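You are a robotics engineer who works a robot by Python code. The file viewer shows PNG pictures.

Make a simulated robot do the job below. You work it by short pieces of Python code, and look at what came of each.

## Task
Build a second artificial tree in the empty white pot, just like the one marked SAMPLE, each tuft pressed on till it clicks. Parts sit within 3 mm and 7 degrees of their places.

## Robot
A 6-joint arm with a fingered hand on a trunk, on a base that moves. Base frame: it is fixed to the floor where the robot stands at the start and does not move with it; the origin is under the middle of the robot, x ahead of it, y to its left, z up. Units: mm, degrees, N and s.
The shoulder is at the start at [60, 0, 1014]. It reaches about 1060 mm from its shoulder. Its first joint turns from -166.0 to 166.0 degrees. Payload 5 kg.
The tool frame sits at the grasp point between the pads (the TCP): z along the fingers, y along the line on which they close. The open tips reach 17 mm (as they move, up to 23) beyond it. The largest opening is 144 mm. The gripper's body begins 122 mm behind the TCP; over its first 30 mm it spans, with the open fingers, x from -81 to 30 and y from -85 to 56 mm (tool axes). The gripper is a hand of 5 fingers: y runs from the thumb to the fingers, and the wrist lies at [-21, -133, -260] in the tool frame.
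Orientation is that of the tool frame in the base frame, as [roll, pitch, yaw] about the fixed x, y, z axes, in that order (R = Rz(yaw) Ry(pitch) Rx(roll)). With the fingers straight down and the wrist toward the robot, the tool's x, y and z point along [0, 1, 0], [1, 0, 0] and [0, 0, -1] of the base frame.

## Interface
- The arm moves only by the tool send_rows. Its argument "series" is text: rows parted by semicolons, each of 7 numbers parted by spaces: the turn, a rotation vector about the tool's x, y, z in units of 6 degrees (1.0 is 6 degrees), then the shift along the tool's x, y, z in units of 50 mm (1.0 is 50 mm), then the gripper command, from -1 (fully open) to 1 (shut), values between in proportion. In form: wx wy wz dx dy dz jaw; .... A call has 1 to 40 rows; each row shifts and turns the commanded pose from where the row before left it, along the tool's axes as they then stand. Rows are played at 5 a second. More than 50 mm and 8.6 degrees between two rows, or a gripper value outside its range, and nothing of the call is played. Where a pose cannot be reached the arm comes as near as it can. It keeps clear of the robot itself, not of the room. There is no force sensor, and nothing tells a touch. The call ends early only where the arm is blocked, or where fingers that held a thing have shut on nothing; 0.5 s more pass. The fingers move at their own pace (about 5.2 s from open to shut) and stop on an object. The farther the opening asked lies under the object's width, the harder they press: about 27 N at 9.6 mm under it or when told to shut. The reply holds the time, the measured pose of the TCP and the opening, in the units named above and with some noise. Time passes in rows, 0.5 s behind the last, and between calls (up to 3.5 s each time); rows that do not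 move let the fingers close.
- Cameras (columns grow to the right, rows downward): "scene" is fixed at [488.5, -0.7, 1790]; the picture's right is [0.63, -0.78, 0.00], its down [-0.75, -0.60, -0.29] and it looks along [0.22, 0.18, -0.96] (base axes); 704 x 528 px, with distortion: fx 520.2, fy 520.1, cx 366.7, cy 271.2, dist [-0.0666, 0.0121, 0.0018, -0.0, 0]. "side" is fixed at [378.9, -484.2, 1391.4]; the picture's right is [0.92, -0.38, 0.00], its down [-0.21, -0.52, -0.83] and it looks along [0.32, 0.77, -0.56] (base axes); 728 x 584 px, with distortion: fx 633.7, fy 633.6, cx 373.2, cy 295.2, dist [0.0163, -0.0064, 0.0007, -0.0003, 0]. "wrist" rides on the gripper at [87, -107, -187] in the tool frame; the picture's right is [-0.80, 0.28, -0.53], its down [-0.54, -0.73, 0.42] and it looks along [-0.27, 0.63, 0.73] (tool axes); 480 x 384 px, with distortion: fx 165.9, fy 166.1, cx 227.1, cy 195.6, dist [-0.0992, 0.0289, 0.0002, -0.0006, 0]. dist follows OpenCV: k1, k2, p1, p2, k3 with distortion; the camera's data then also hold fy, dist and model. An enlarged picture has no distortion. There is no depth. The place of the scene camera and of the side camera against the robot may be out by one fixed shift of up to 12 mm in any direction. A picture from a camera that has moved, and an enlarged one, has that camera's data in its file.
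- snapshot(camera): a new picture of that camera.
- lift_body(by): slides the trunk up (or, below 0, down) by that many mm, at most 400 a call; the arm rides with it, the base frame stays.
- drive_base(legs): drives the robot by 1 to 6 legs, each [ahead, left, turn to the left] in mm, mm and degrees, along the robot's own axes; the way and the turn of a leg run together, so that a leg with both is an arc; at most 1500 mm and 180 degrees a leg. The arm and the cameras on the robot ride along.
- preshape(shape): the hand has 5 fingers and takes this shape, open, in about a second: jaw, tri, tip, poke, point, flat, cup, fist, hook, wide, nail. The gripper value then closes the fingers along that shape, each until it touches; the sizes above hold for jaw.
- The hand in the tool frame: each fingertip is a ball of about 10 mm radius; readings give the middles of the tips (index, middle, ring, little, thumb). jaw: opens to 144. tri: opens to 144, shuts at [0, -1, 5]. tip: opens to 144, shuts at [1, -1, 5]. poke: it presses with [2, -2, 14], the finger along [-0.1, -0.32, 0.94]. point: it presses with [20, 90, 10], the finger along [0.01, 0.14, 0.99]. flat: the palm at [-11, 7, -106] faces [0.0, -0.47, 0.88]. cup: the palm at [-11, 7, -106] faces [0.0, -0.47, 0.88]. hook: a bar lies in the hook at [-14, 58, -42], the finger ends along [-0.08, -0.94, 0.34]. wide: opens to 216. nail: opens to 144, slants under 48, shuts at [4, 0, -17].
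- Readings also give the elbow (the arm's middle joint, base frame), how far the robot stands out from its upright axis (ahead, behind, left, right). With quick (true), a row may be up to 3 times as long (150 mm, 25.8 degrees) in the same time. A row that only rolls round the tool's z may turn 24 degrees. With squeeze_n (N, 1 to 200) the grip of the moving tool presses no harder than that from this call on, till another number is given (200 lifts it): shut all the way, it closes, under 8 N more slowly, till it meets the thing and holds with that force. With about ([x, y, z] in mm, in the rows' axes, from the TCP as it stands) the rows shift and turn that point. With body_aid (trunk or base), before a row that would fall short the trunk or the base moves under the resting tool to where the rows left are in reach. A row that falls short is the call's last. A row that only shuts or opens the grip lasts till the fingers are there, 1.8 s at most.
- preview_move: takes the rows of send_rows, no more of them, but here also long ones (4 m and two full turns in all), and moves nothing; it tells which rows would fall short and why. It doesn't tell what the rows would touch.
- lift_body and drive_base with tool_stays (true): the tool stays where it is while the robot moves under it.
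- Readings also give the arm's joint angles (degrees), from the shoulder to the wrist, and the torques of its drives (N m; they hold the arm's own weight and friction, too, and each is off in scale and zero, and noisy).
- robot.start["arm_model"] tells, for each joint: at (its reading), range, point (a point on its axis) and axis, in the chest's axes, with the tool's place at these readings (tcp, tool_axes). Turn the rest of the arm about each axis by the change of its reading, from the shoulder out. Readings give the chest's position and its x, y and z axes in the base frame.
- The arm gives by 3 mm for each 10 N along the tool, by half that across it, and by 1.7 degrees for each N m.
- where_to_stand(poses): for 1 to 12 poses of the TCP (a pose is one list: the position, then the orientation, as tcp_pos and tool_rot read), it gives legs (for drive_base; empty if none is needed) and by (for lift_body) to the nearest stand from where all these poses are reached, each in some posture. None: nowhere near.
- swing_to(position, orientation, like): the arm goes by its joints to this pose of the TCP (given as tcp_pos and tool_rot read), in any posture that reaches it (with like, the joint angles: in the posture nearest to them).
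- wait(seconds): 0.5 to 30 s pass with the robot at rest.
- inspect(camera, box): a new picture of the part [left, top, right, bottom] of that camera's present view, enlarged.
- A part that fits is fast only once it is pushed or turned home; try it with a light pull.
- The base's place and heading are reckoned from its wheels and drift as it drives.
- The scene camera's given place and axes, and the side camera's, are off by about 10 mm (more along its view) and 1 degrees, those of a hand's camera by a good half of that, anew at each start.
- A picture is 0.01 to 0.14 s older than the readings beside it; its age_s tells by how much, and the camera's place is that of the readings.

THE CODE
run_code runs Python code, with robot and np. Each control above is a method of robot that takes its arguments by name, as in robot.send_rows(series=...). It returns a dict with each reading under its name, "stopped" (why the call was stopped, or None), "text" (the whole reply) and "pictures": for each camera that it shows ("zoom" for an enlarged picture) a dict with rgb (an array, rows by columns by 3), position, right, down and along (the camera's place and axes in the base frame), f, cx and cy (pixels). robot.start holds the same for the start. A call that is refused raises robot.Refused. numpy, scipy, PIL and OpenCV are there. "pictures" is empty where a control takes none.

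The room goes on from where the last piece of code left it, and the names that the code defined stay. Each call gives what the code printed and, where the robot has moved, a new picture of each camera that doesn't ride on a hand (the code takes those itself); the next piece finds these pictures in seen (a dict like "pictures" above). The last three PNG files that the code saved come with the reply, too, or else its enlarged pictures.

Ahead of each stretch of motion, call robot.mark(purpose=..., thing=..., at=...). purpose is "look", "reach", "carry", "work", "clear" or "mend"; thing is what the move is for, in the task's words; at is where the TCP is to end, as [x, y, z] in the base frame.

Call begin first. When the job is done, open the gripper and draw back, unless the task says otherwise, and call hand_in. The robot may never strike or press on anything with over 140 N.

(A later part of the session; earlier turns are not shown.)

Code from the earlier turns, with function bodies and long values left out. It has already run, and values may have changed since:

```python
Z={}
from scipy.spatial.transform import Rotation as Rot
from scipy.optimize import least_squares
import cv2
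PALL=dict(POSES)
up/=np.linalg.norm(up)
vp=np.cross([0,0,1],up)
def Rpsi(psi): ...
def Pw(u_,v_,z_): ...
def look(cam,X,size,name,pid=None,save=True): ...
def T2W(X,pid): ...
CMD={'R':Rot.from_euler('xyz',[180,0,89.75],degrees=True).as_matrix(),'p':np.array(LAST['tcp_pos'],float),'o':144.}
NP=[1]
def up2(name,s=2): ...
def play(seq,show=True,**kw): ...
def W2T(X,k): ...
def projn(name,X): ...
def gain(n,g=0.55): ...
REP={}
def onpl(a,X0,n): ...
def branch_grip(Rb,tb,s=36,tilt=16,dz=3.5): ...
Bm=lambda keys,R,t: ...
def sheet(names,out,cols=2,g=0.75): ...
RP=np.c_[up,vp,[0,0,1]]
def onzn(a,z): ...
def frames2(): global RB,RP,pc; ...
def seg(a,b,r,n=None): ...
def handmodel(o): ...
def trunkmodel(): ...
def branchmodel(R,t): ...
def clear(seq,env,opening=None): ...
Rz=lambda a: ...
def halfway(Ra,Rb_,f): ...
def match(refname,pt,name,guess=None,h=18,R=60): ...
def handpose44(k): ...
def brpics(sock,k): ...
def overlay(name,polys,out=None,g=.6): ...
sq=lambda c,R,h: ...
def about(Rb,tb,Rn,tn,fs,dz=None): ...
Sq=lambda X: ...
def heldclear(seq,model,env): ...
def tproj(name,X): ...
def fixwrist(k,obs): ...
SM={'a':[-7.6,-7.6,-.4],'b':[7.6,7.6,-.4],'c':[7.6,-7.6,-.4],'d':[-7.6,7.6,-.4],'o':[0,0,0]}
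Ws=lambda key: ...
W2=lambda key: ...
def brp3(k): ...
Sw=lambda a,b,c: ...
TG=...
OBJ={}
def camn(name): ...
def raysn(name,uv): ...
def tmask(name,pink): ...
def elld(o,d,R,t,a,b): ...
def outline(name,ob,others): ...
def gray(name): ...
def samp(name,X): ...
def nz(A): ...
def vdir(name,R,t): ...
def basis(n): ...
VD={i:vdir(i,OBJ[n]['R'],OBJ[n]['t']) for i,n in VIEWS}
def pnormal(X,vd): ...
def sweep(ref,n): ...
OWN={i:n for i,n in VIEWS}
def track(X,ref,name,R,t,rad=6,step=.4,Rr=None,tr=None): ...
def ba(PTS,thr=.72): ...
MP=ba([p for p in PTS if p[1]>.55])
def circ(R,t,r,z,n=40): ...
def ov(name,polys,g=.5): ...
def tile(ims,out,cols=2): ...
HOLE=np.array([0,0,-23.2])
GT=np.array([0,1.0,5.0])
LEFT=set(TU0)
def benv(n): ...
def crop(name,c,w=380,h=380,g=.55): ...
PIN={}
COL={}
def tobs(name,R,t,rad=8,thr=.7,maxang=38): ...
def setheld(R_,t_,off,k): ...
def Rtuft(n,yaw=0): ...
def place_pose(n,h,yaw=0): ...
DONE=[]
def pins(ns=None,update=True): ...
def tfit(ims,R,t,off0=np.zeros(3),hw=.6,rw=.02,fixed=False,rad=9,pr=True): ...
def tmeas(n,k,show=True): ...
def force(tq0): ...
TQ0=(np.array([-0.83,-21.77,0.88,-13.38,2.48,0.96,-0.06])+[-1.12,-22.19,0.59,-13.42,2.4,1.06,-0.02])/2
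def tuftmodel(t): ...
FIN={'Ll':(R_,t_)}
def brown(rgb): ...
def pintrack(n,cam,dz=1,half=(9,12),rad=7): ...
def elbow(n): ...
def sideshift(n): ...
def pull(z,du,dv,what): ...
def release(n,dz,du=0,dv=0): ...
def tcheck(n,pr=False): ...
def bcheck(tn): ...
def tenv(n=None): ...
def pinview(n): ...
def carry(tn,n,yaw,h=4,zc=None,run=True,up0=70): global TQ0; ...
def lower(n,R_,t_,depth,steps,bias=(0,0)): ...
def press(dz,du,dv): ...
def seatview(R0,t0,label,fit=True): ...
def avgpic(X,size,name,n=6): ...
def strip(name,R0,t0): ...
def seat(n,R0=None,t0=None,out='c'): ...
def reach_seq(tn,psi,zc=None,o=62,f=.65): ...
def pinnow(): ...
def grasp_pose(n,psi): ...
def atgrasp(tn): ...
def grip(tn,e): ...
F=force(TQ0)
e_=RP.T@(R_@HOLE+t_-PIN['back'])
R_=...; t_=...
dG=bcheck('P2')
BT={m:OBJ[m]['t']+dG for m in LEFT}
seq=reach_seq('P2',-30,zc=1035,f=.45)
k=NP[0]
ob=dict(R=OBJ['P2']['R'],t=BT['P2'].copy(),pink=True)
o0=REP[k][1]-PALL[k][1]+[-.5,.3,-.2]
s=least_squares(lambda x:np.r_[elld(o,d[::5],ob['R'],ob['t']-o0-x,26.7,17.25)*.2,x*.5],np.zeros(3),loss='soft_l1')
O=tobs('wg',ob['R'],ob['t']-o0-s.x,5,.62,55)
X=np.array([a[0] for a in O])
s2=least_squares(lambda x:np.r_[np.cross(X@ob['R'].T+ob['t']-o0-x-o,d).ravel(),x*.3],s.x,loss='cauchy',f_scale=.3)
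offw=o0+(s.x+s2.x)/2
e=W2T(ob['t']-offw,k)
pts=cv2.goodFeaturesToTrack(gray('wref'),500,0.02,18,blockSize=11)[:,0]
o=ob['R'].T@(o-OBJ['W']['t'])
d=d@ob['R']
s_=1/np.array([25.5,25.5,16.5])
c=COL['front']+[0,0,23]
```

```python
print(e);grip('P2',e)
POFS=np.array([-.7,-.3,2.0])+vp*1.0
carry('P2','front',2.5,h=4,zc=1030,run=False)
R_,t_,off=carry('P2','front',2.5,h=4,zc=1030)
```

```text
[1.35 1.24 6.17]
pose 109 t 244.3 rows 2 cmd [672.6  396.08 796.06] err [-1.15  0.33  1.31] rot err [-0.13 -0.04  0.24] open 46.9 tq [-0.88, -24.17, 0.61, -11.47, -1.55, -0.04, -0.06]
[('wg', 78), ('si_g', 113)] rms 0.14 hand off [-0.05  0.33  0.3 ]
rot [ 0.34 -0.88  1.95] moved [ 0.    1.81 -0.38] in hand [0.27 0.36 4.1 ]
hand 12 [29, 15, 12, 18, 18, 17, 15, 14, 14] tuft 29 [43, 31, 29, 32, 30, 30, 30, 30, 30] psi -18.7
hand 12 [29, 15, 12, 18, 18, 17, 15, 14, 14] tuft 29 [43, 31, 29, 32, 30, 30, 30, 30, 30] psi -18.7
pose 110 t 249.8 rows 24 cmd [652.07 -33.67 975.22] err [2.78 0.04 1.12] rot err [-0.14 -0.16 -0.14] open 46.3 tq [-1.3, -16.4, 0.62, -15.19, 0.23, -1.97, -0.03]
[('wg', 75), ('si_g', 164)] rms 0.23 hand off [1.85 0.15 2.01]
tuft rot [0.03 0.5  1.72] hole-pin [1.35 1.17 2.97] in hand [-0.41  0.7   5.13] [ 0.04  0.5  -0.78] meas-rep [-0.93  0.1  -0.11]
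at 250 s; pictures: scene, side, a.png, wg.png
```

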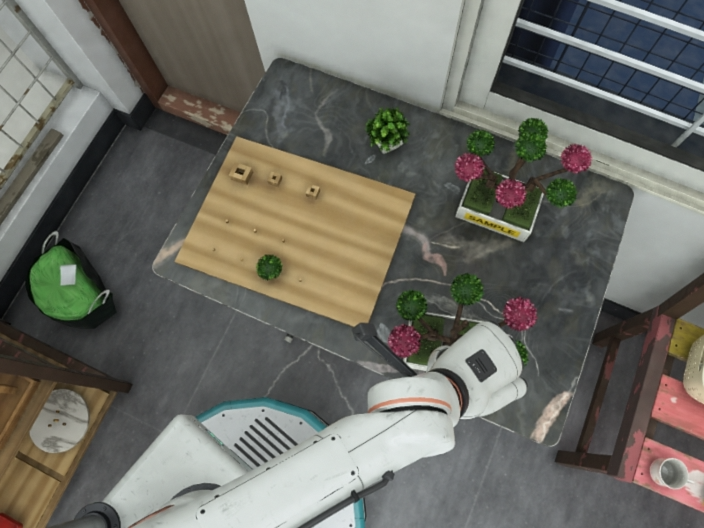

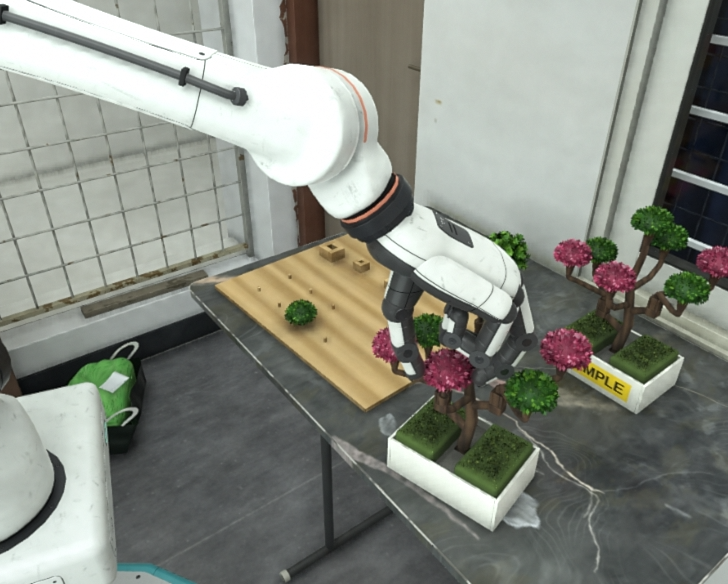

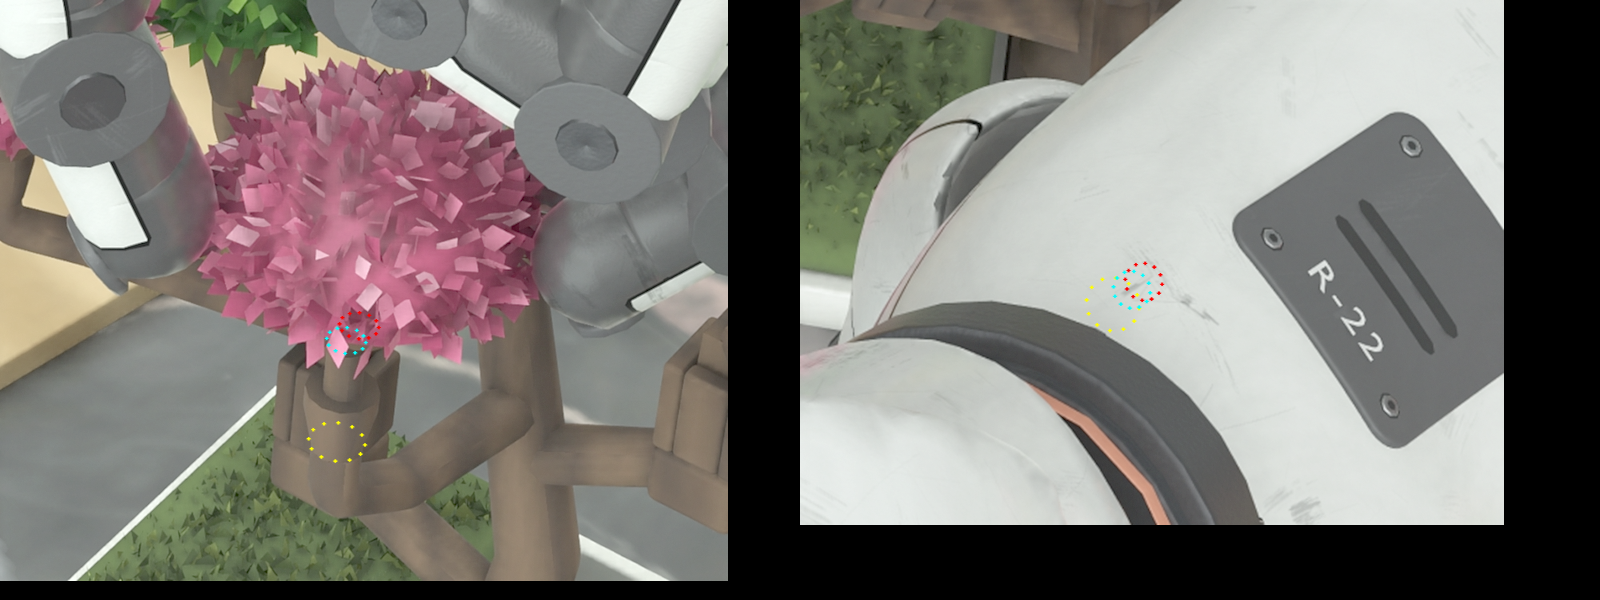

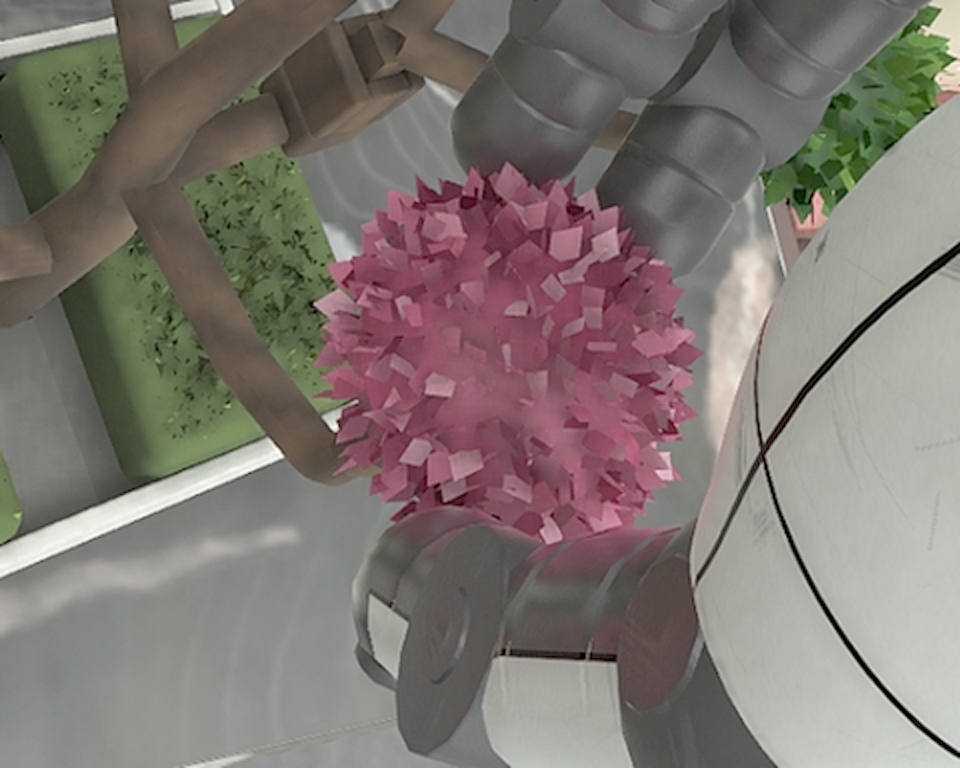

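```python
Ss=Pw(36.1,0.4,118.0)
look('wrist',Ss,60,'ws',NP[0],save=False);up2('ws');look('side',Ss,50,'si_v',save=False)
C4=np.array([RP@np.array(SM[q])+Ss for q in 'abcd'])
print(projn('ws',C4-off).round(),projn('si_v',C4).round())
tile([ov('ws',[(C4-off,(0,255,255))]),ov('si_v',[(C4,(0,255,255))])],'a')
dr=raysn('si_g',projn('si_g',t_))[1][0];print('per mm along side ray',RP.T@dr,projn('ws',C4[0]-off-dr)-projn('ws',C4[0]-off))
```

```text
[[423. 545.]
 [513. 309.]
 [593. 497.]
 [343. 350.]] [[189. 304.]
 [481. 283.]
 [378. 395.]
 [294. 194.]]
per mm along side ray [-0.37  0.67 -0.64] [[12.1   4.26]]
at 250 s; pictures: ws.png, a.png
```

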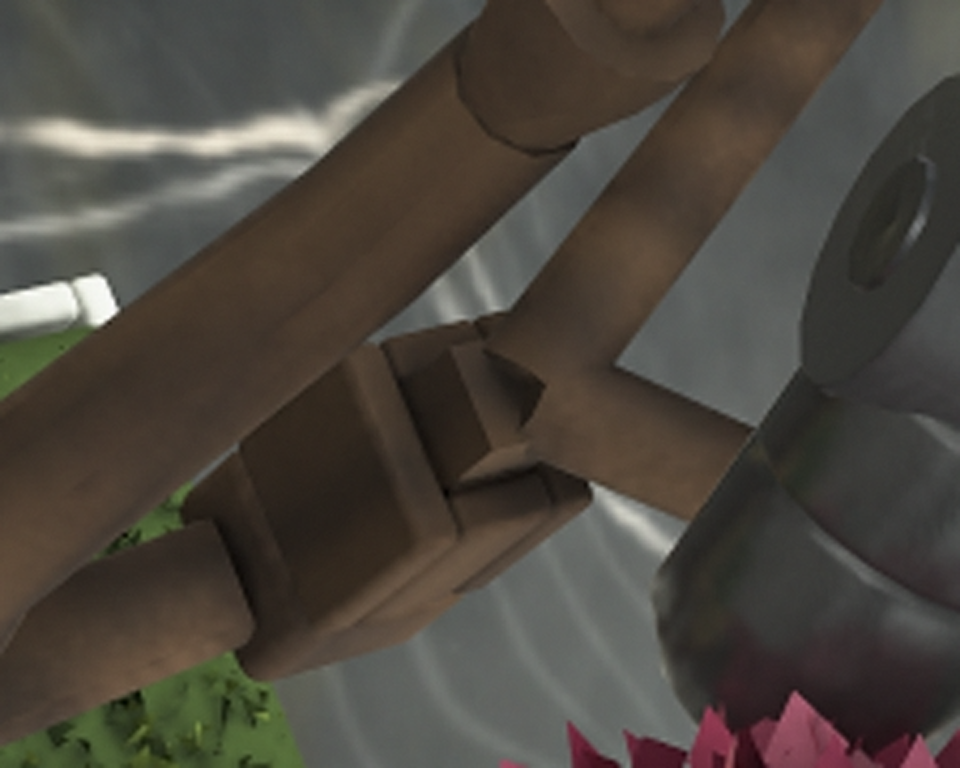

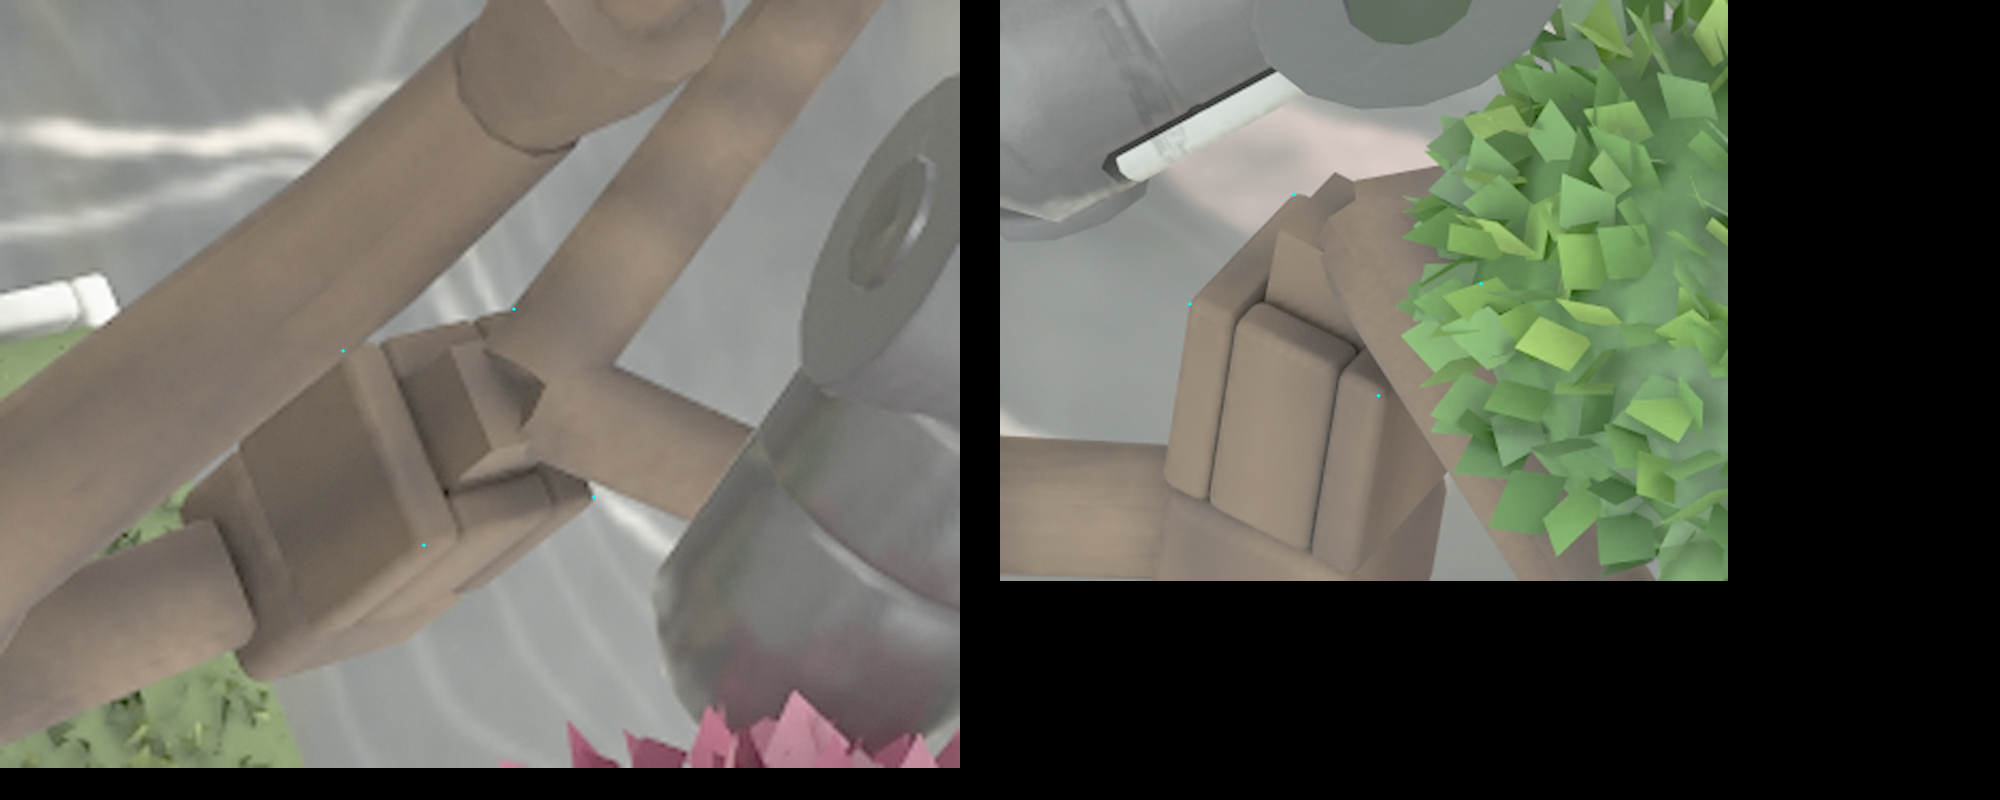

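```python
seq=lower('front',R_,t_,3.5,[.03,.2,.38,.56,.78,1,1],(0,-.9))
robot.mark(purpose='work',thing='press pink tuft onto its pin',at=list(seq[-1][1]+[0,0,-8]))
r=play(seq);k=NP[0];R_,t_,off=tmeas('front',k);elbow('front');print(force(TQ0));tcheck('Rt')
```

```text
pose 111 t 251.4 rows 7 cmd [649.61 -33.51 968.76] err [0.17 1.21 2.8 ] rot err [-0.16 -0.14 -0.13] open 46.2 tq [-1.58, -12.85, 0.45, -13.38, 0.39, -1.62, 0.01]
[('wg', 75), ('si_g', 159)] rms 0.23 hand off [-0.31  0.54  4.04]
tuft rot [-0.24  0.11  1.93] hole-pin [-1.32 -2.9  -1.07] in hand [-0.5   0.49  4.74] [-0.24  0.11 -0.57] meas-rep [-0.48 -0.67  0.25]
  elbow right 0.0 up -0.5 ncc 0.92
(array([-0.87, -2.41,  5.87]), array([ 0.34,  0.54, -0.51,  0.03,  0.14,  0.02]))
  Rt rot [0.84 2.26 0.78] vs sample [ 2.87 -1.74 -0.94]
at 251 s; pictures: scene, side, a.png, wg.png
```

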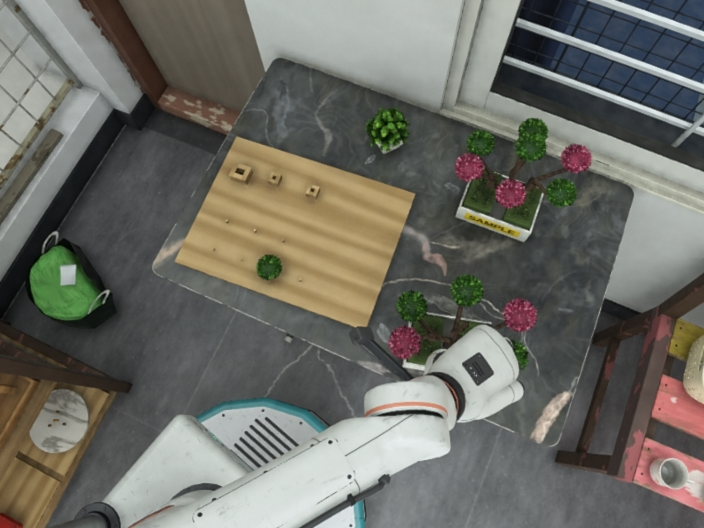

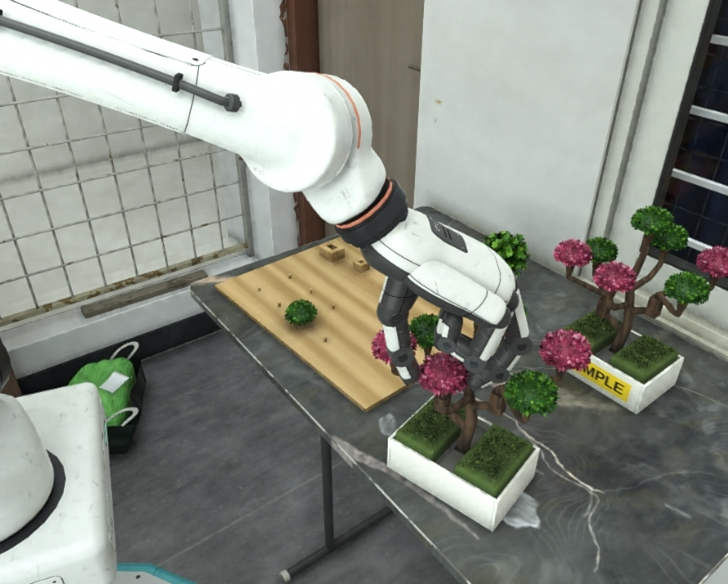

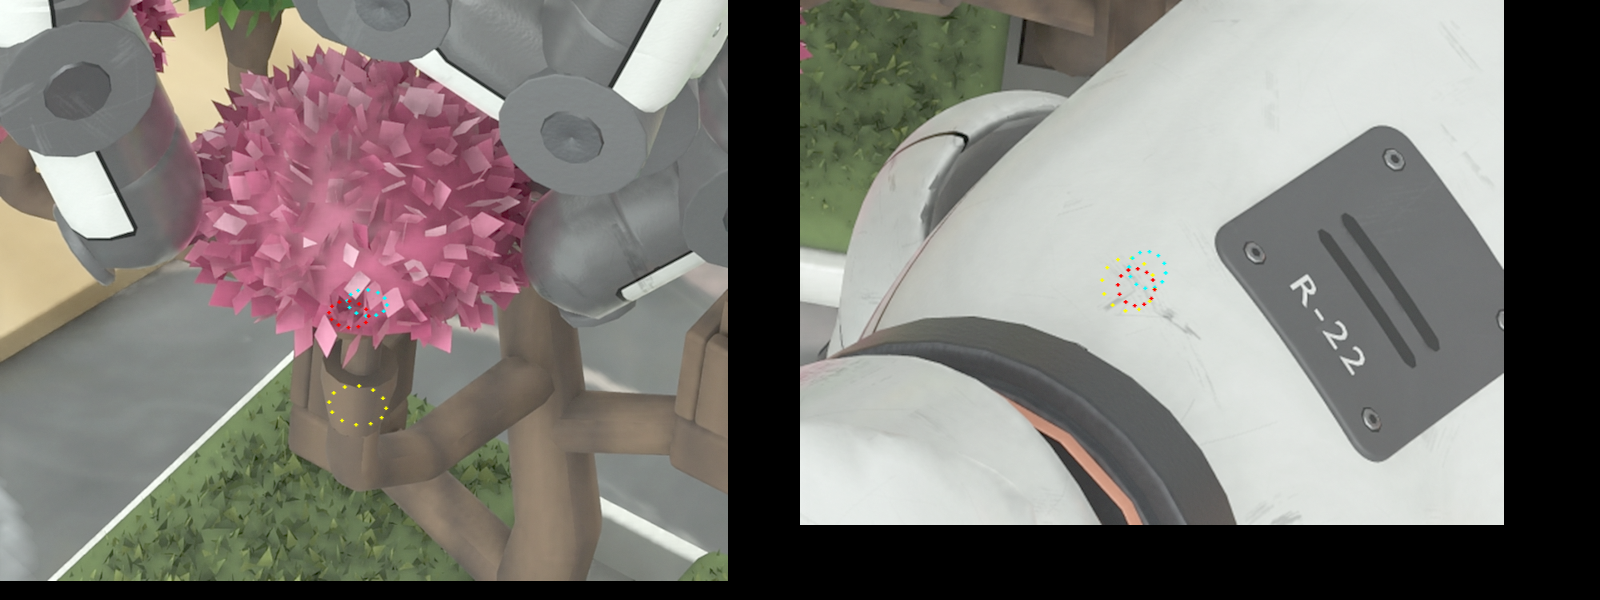

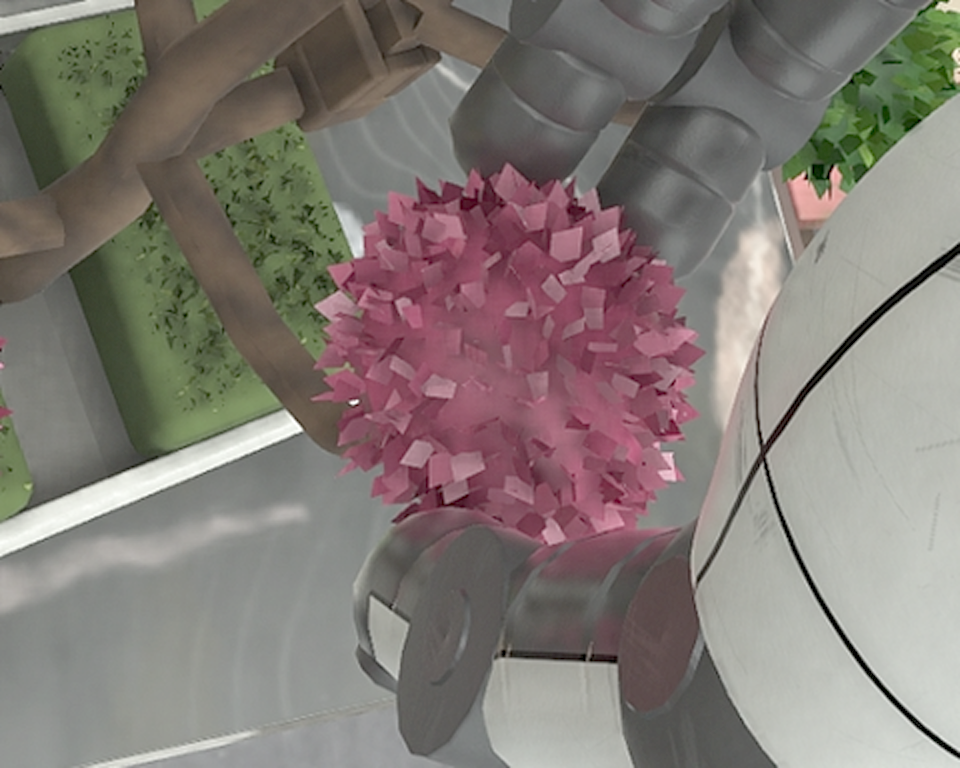

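```python
p0=CMD['p'].copy()
robot.mark(purpose='mend',thing='pink tuft, hole over its pin',at=list(p0+up*1.1+vp*1.0))
r=play([(CMD['R'],p0+up*a+vp*b+[0,0,z],30) for a,b,z in[(.2,.1,2.2),(.7,.6,2.8),(1.1,1.0,2.5),(1.1,1.0,1.2),(1.1,1.0,0),(1.1,1.0,0)]]);k=NP[0];R_,t_,off=tmeas('front',k);elbow('front');print(force(TQ0));tcheck('Rt')
```

```text
pose 112 t 252.7 rows 6 cmd [651.02 -33.97 968.76] err [ 0.91 -0.81  2.16] rot err [-0.11 -0.09 -0.15] open 46.0 tq [-1.54, -13.72, 0.78, -13.97, 0.31, -1.81, 0.0]
[('wg', 77), ('si_g', 158)] rms 0.22 hand off [ 0.28 -0.33  3.59]
tuft rot [-0.28  0.16  1.89] hole-pin [ 0.7  -1.82 -1.48] in hand [-0.42  0.43  4.7 ] [-0.28  0.16 -0.61] meas-rep [-0.63  0.48  0.43]
  elbow right -0.5 up -0.9 ncc 0.80
(array([-1.06, -2.01,  4.45]), array([ 0.16,  0.39, -0.38,  0.  ,  0.1 ,  0.01]))
  Rt rot [1.66 2.36 0.58] vs sample [ 3.46 -4.84 -0.6 ]
at 253 s; pictures: scene, side, a.png, wg.png
```

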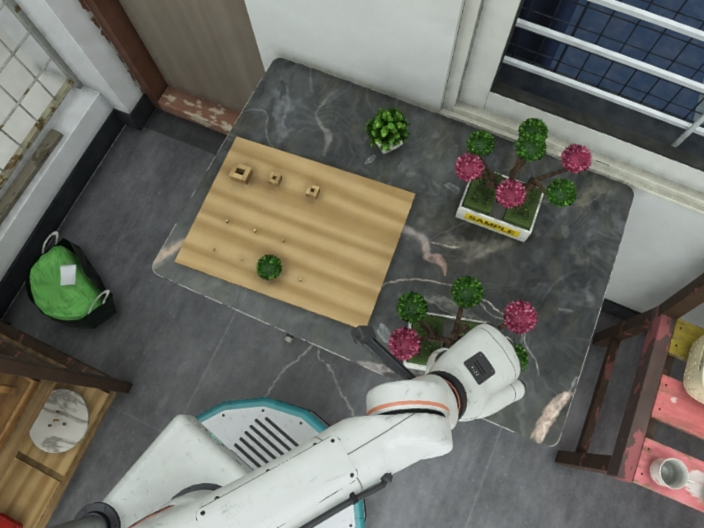

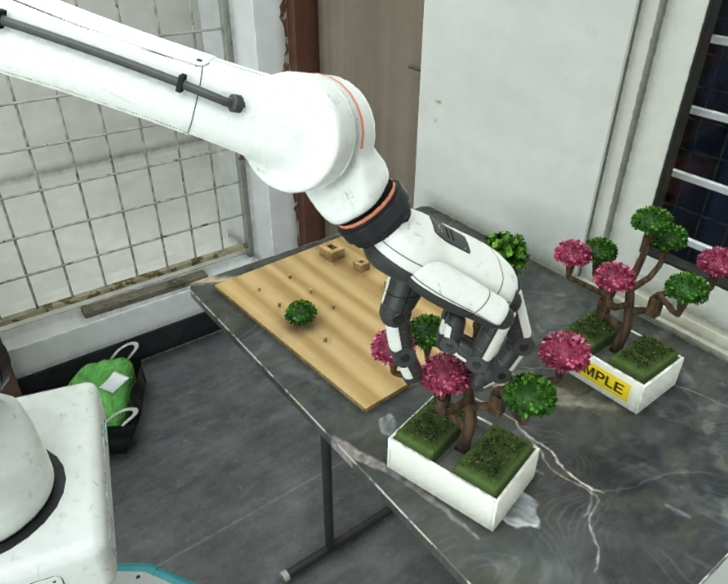

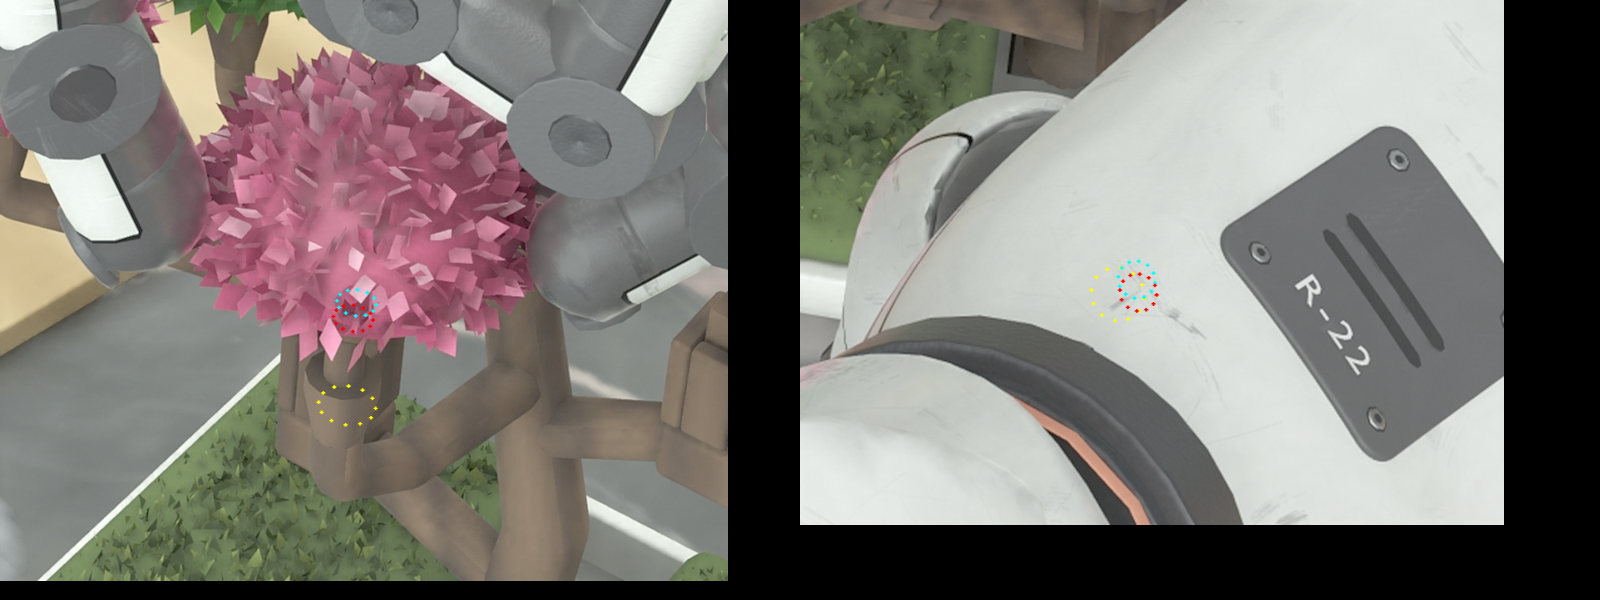

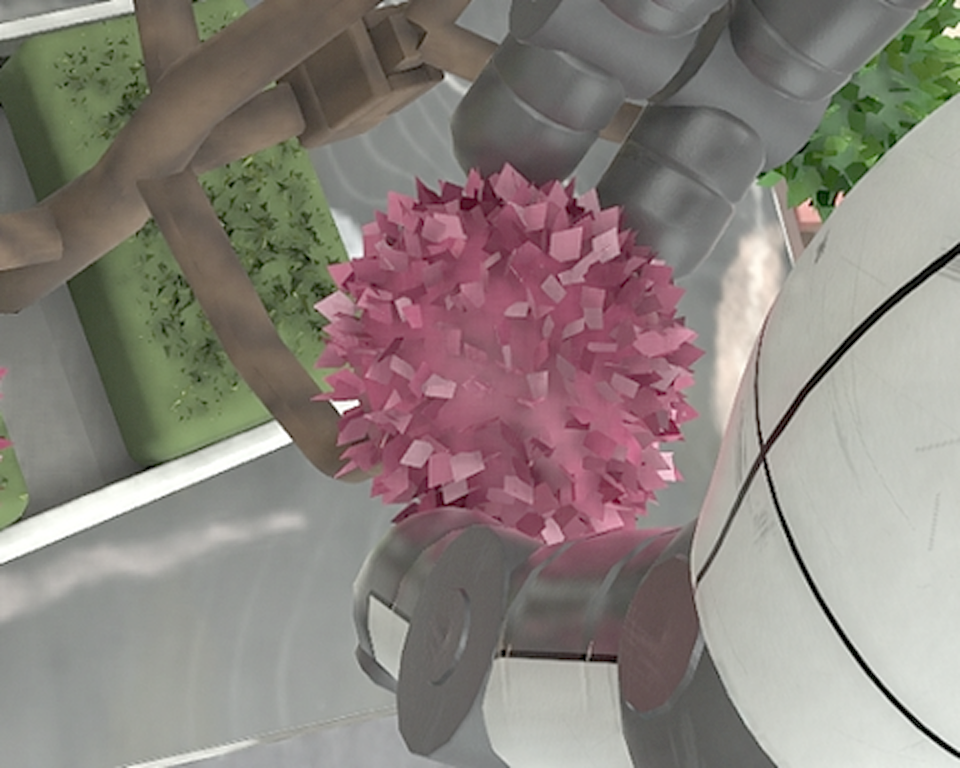

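```python
p0=CMD['p'].copy()
r=play([(CMD['R'],p0+up*a+vp*b+[0,0,z],30) for a,b,z in[(0,-.4,1.2),(-.1,-1.1,1.3),(-.2,-1.7,1.1),(-.2,-2.2,.6),(-.2,-2.2,-.4),(-.2,-2.2,-.4)]]);k=NP[0];R_,t_,off=tmeas('front',k);print(force(TQ0));tcheck('Rt')
```

```text
pose 113 t 254.0 rows 6 cmd [649.01 -34.88 968.36] err [0.35 0.45 2.96] rot err [-0.09 -0.29 -0.04] open 46.0 tq [-0.71, -13.71, 0.36, -13.32, 0.01, -1.37, -0.19]
[('wg', 77), ('si_g', 157)] rms 0.22 hand off [-0.39  0.6   3.85]
tuft rot [0.31 0.38 1.82] hole-pin [-0.54 -3.75 -1.83] in hand [-0.44  0.67  4.9 ] [ 0.32  0.38 -0.68] meas-rep [-0.74  0.16 -0.11]
(array([-0.01,  0.81,  4.18]), array([ 0.28,  0.54, -0.52,  0.04,  0.14, -0.07]))
  Rt rot [1.87 2.2  0.55] vs sample [ 2.49 -5.56 -0.15]
at 254 s; pictures: scene, side, a.png, wg.png
```

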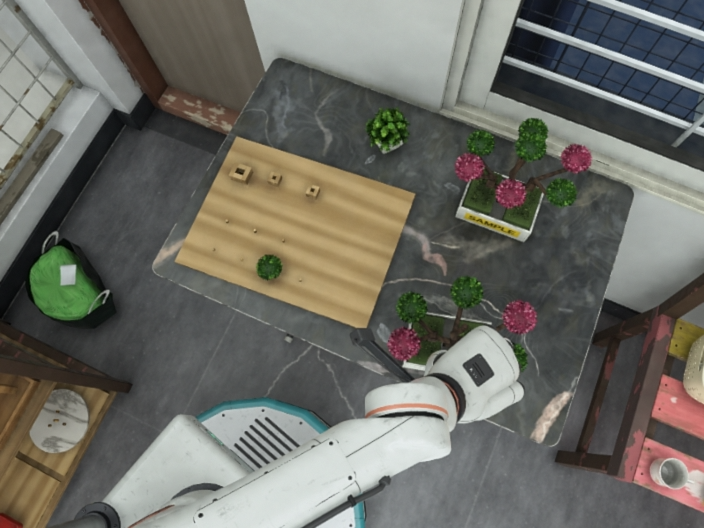

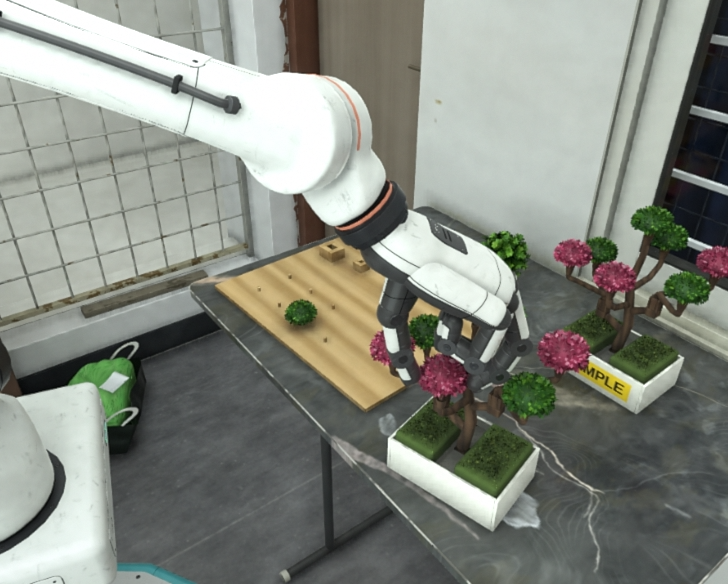

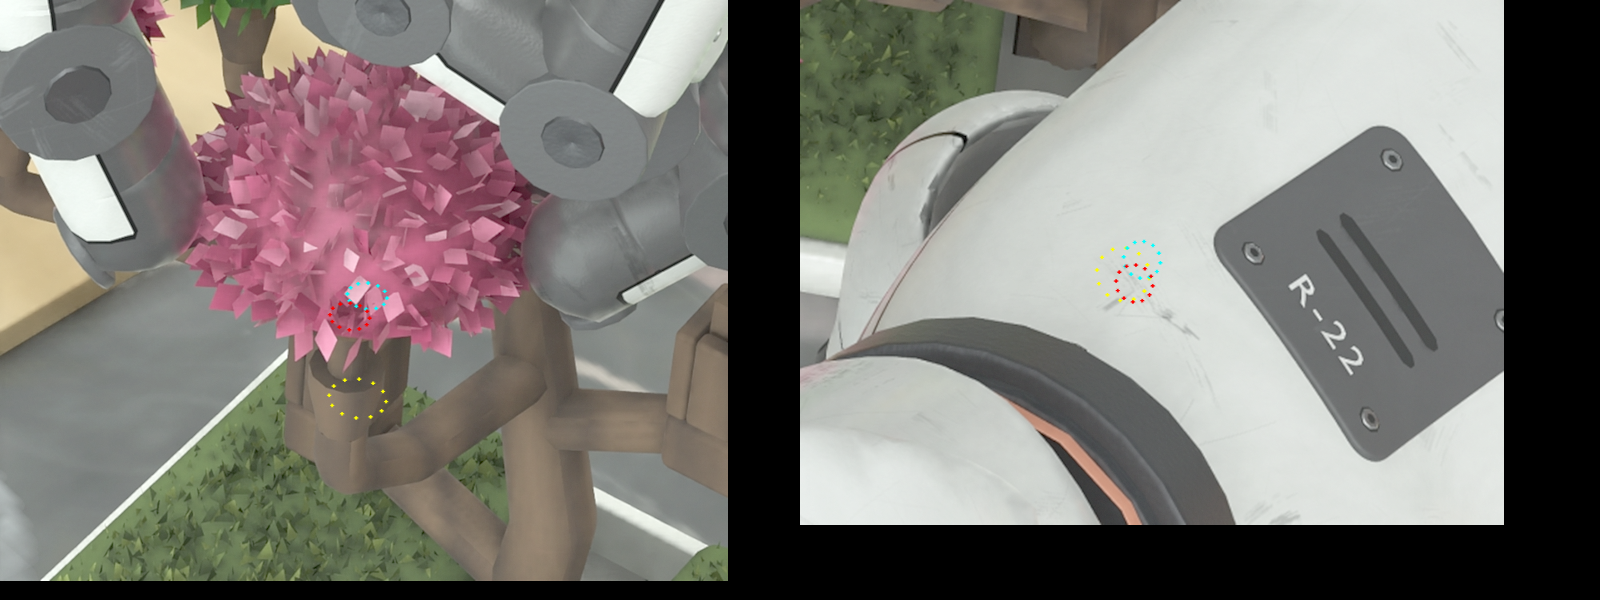

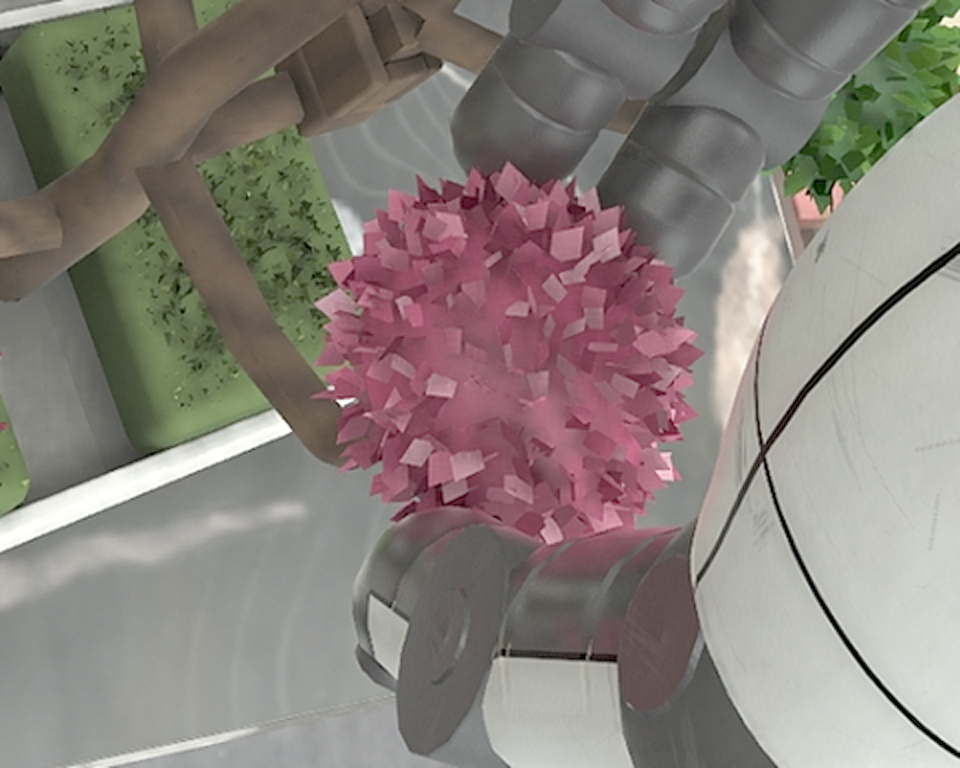

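```python
seat('front',R_,t_-R_[:,2]*9.9);gain('si_v',.5)
Ra=RP@Rot.from_rotvec(np.radians([1.7,-.08,.09])).as_matrix();piv=Pw(0,0,-5);pn=Ra@RP.T@(PIN['front']-piv)+piv;print(RP.T@(R_@HOLE+t_-pn));tcheck('back')
```

```text
[-0.44  0.65  0.05]
  back partly hidden
at 254 s; pictures: c.png, si_v.png
```

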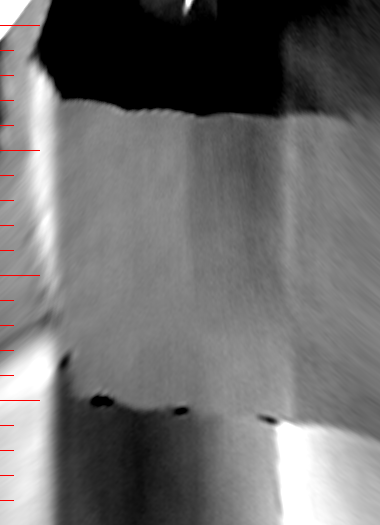

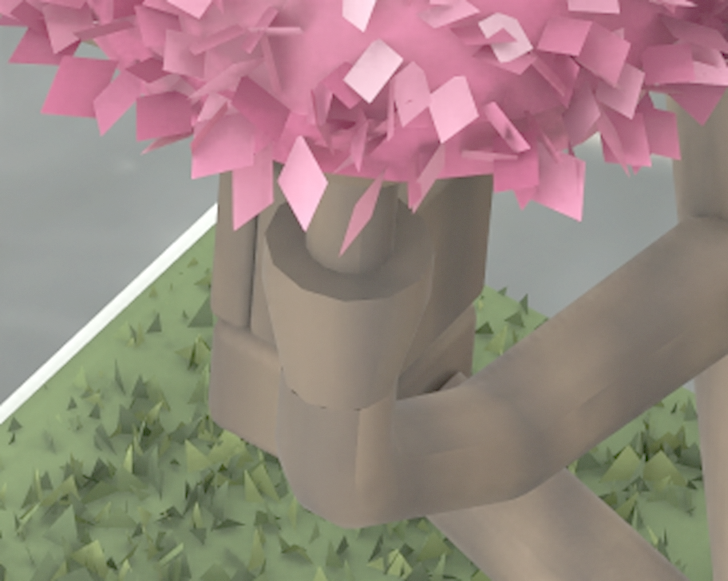

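```python
p0=CMD['p'].copy()
r=play([(CMD['R'],p0+up*a+vp*b+[0,0,z],30) for a,b,z in[(.3,-.4,1.2),(.7,-.9,1.0),(.7,-1.0,0),(.7,-1.0,-1),(.7,-1.0,-1)]]);k=NP[0];R_,t_,off=tmeas('front',k);print(force(TQ0));tcheck('Rt')
```

```text
pose 114 t 255.1 rows 5 cmd [648.48 -35.98 967.36] err [-0.51  0.28  1.66] rot err [-0.08 -0.14 -0.09] open 46.0 tq [-0.52, -16.32, 0.56, -14.89, 0.13, -1.79, -0.06]
[('wg', 77), ('si_g', 167)] rms 0.24 hand off [-0.7   0.58  2.56]
tuft rot [0.57 0.77 1.68] hole-pin [-0.18 -4.93 -4.3 ] in hand [-0.4   0.64  5.1 ] [ 0.59  0.76 -0.82] meas-rep [-0.19  0.3  -0.1 ]
(array([ 0.29,  1.33, -0.03]), array([ 0.37,  0.09, -0.06,  0.09,  0.03,  0.03]))
  Rt rot [1.86 2.1  0.51] vs sample [ 2.2  -5.4  -0.04]
at 255 s; pictures: scene, side, a.png, wg.png
```

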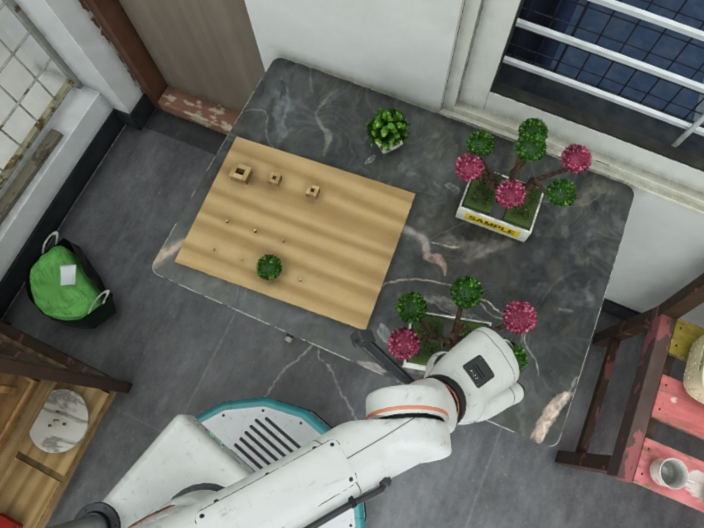

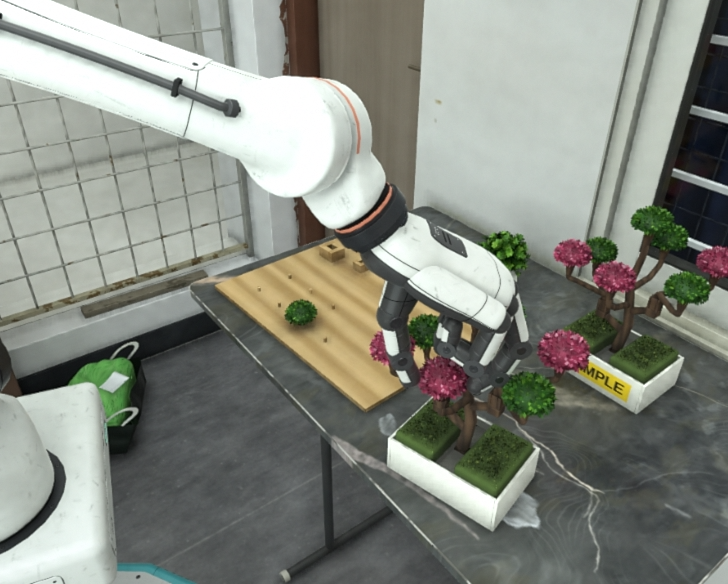

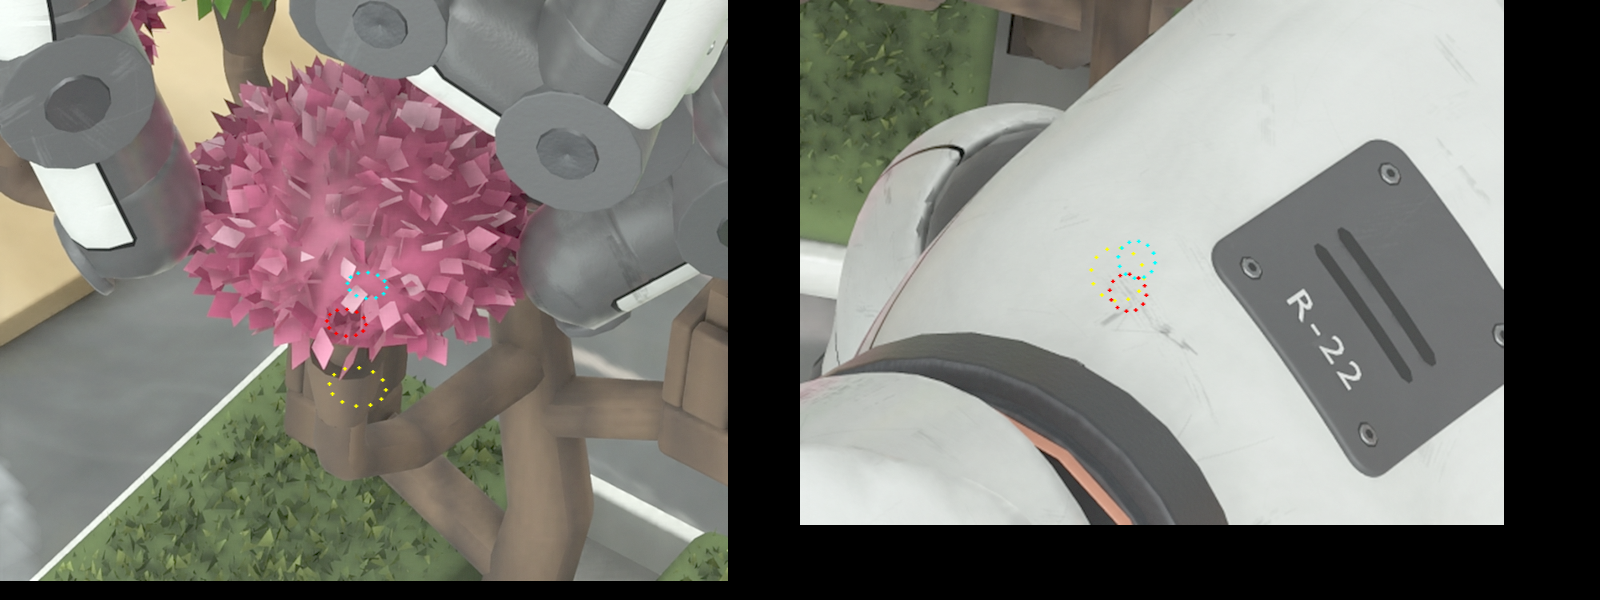

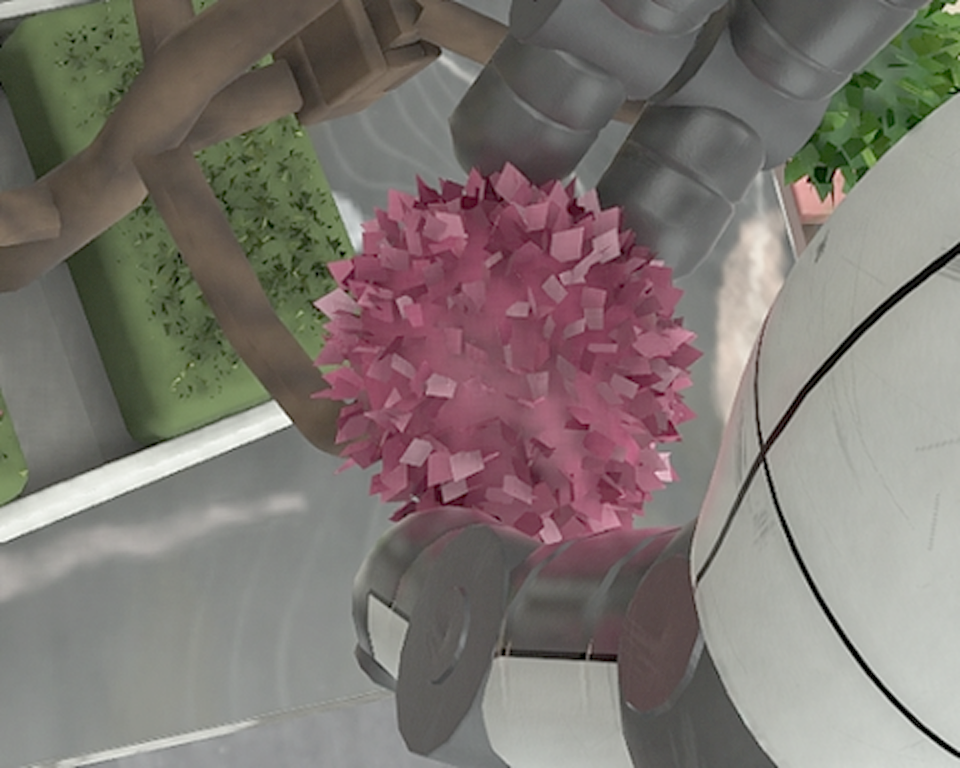

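```python
robot.mark(purpose='work',thing='press pink tuft onto its pin',at=list(CMD['p']+[0,0,-8]))
r=press(13.7,.1,1.1);k=NP[0];R_,t_,off=tmeas('front',k,False);F=force(TQ0);print(F);e_=RP.T@(R_@HOLE+t_-PIN['front']);tcheck('Rt')
if F[0][2]>7 and e_[2]<-11:
    r=pull(964.6,0,3.2,'pink');k=NP[0];R_,t_,off=tmeas('front',k);print(force(TQ0));FIN['Rt']=(FIN['Rt'][0],FIN['Rt'][1]+vp*5);tcheck('Rt');seat('front',R_,t_)
```

```text
pose 115 t 256.8 rows 8 cmd [649.49 -35.53 953.66] err [-1.69 -1.08  6.62] rot err [-0.35 -0.6  -0.21] open 46.5 tq [-1.54, -10.81, 0.58, -10.54, 0.27, -0.78, -0.12]
[('wg', 75), ('si_g', 162)] rms 0.24 hand off [-1.76 -0.55  7.87]
tuft rot [1.28 0.56 2.08] hole-pin [  0.32  -5.13 -11.98] in hand [-0.39  0.44  4.39] [ 1.29  0.53 -0.42] meas-rep [-0.07  0.53  0.25]
(array([ 0.68, -1.11,  9.86]), array([ 0.42,  0.52, -0.5 ,  0.07,  0.14, -0.03]))
  Rt rot [2.44 3.43 2.01] vs sample [ 3.83 -5.27 -1.3 ]
pose 116 t 258.2 rows 5 cmd [652.28 -33.96 964.6 ] err [ 0.02 -0.2   0.52] rot err [-0.13 -0.06 -0.14] open 46.2 tq [-0.37, -16.58, 0.39, -15.5, 0.4, -1.93, -0.05]
[('wg', 77), ('si_g', 154)] rms 0.23 hand off [-0.45  0.21  1.58]
tuft rot [-0.53  0.04  1.76] hole-pin [ 0.71 -1.19 -8.1 ] in hand [-0.56  0.57  5.15] [-0.53  0.05 -0.74] meas-rep [-0.47  0.41  0.06]
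(array([ 0.12,  0.45, -0.67]), array([ 0.8 ,  0.16, -0.09,  0.21,  0.05, -0.01]))
  Rt rot [0.68 3.44 2.1 ] vs sample [3.54 0.27 0.08]
at 258 s; pictures: scene, side, a.png, wg.png, c.png
```

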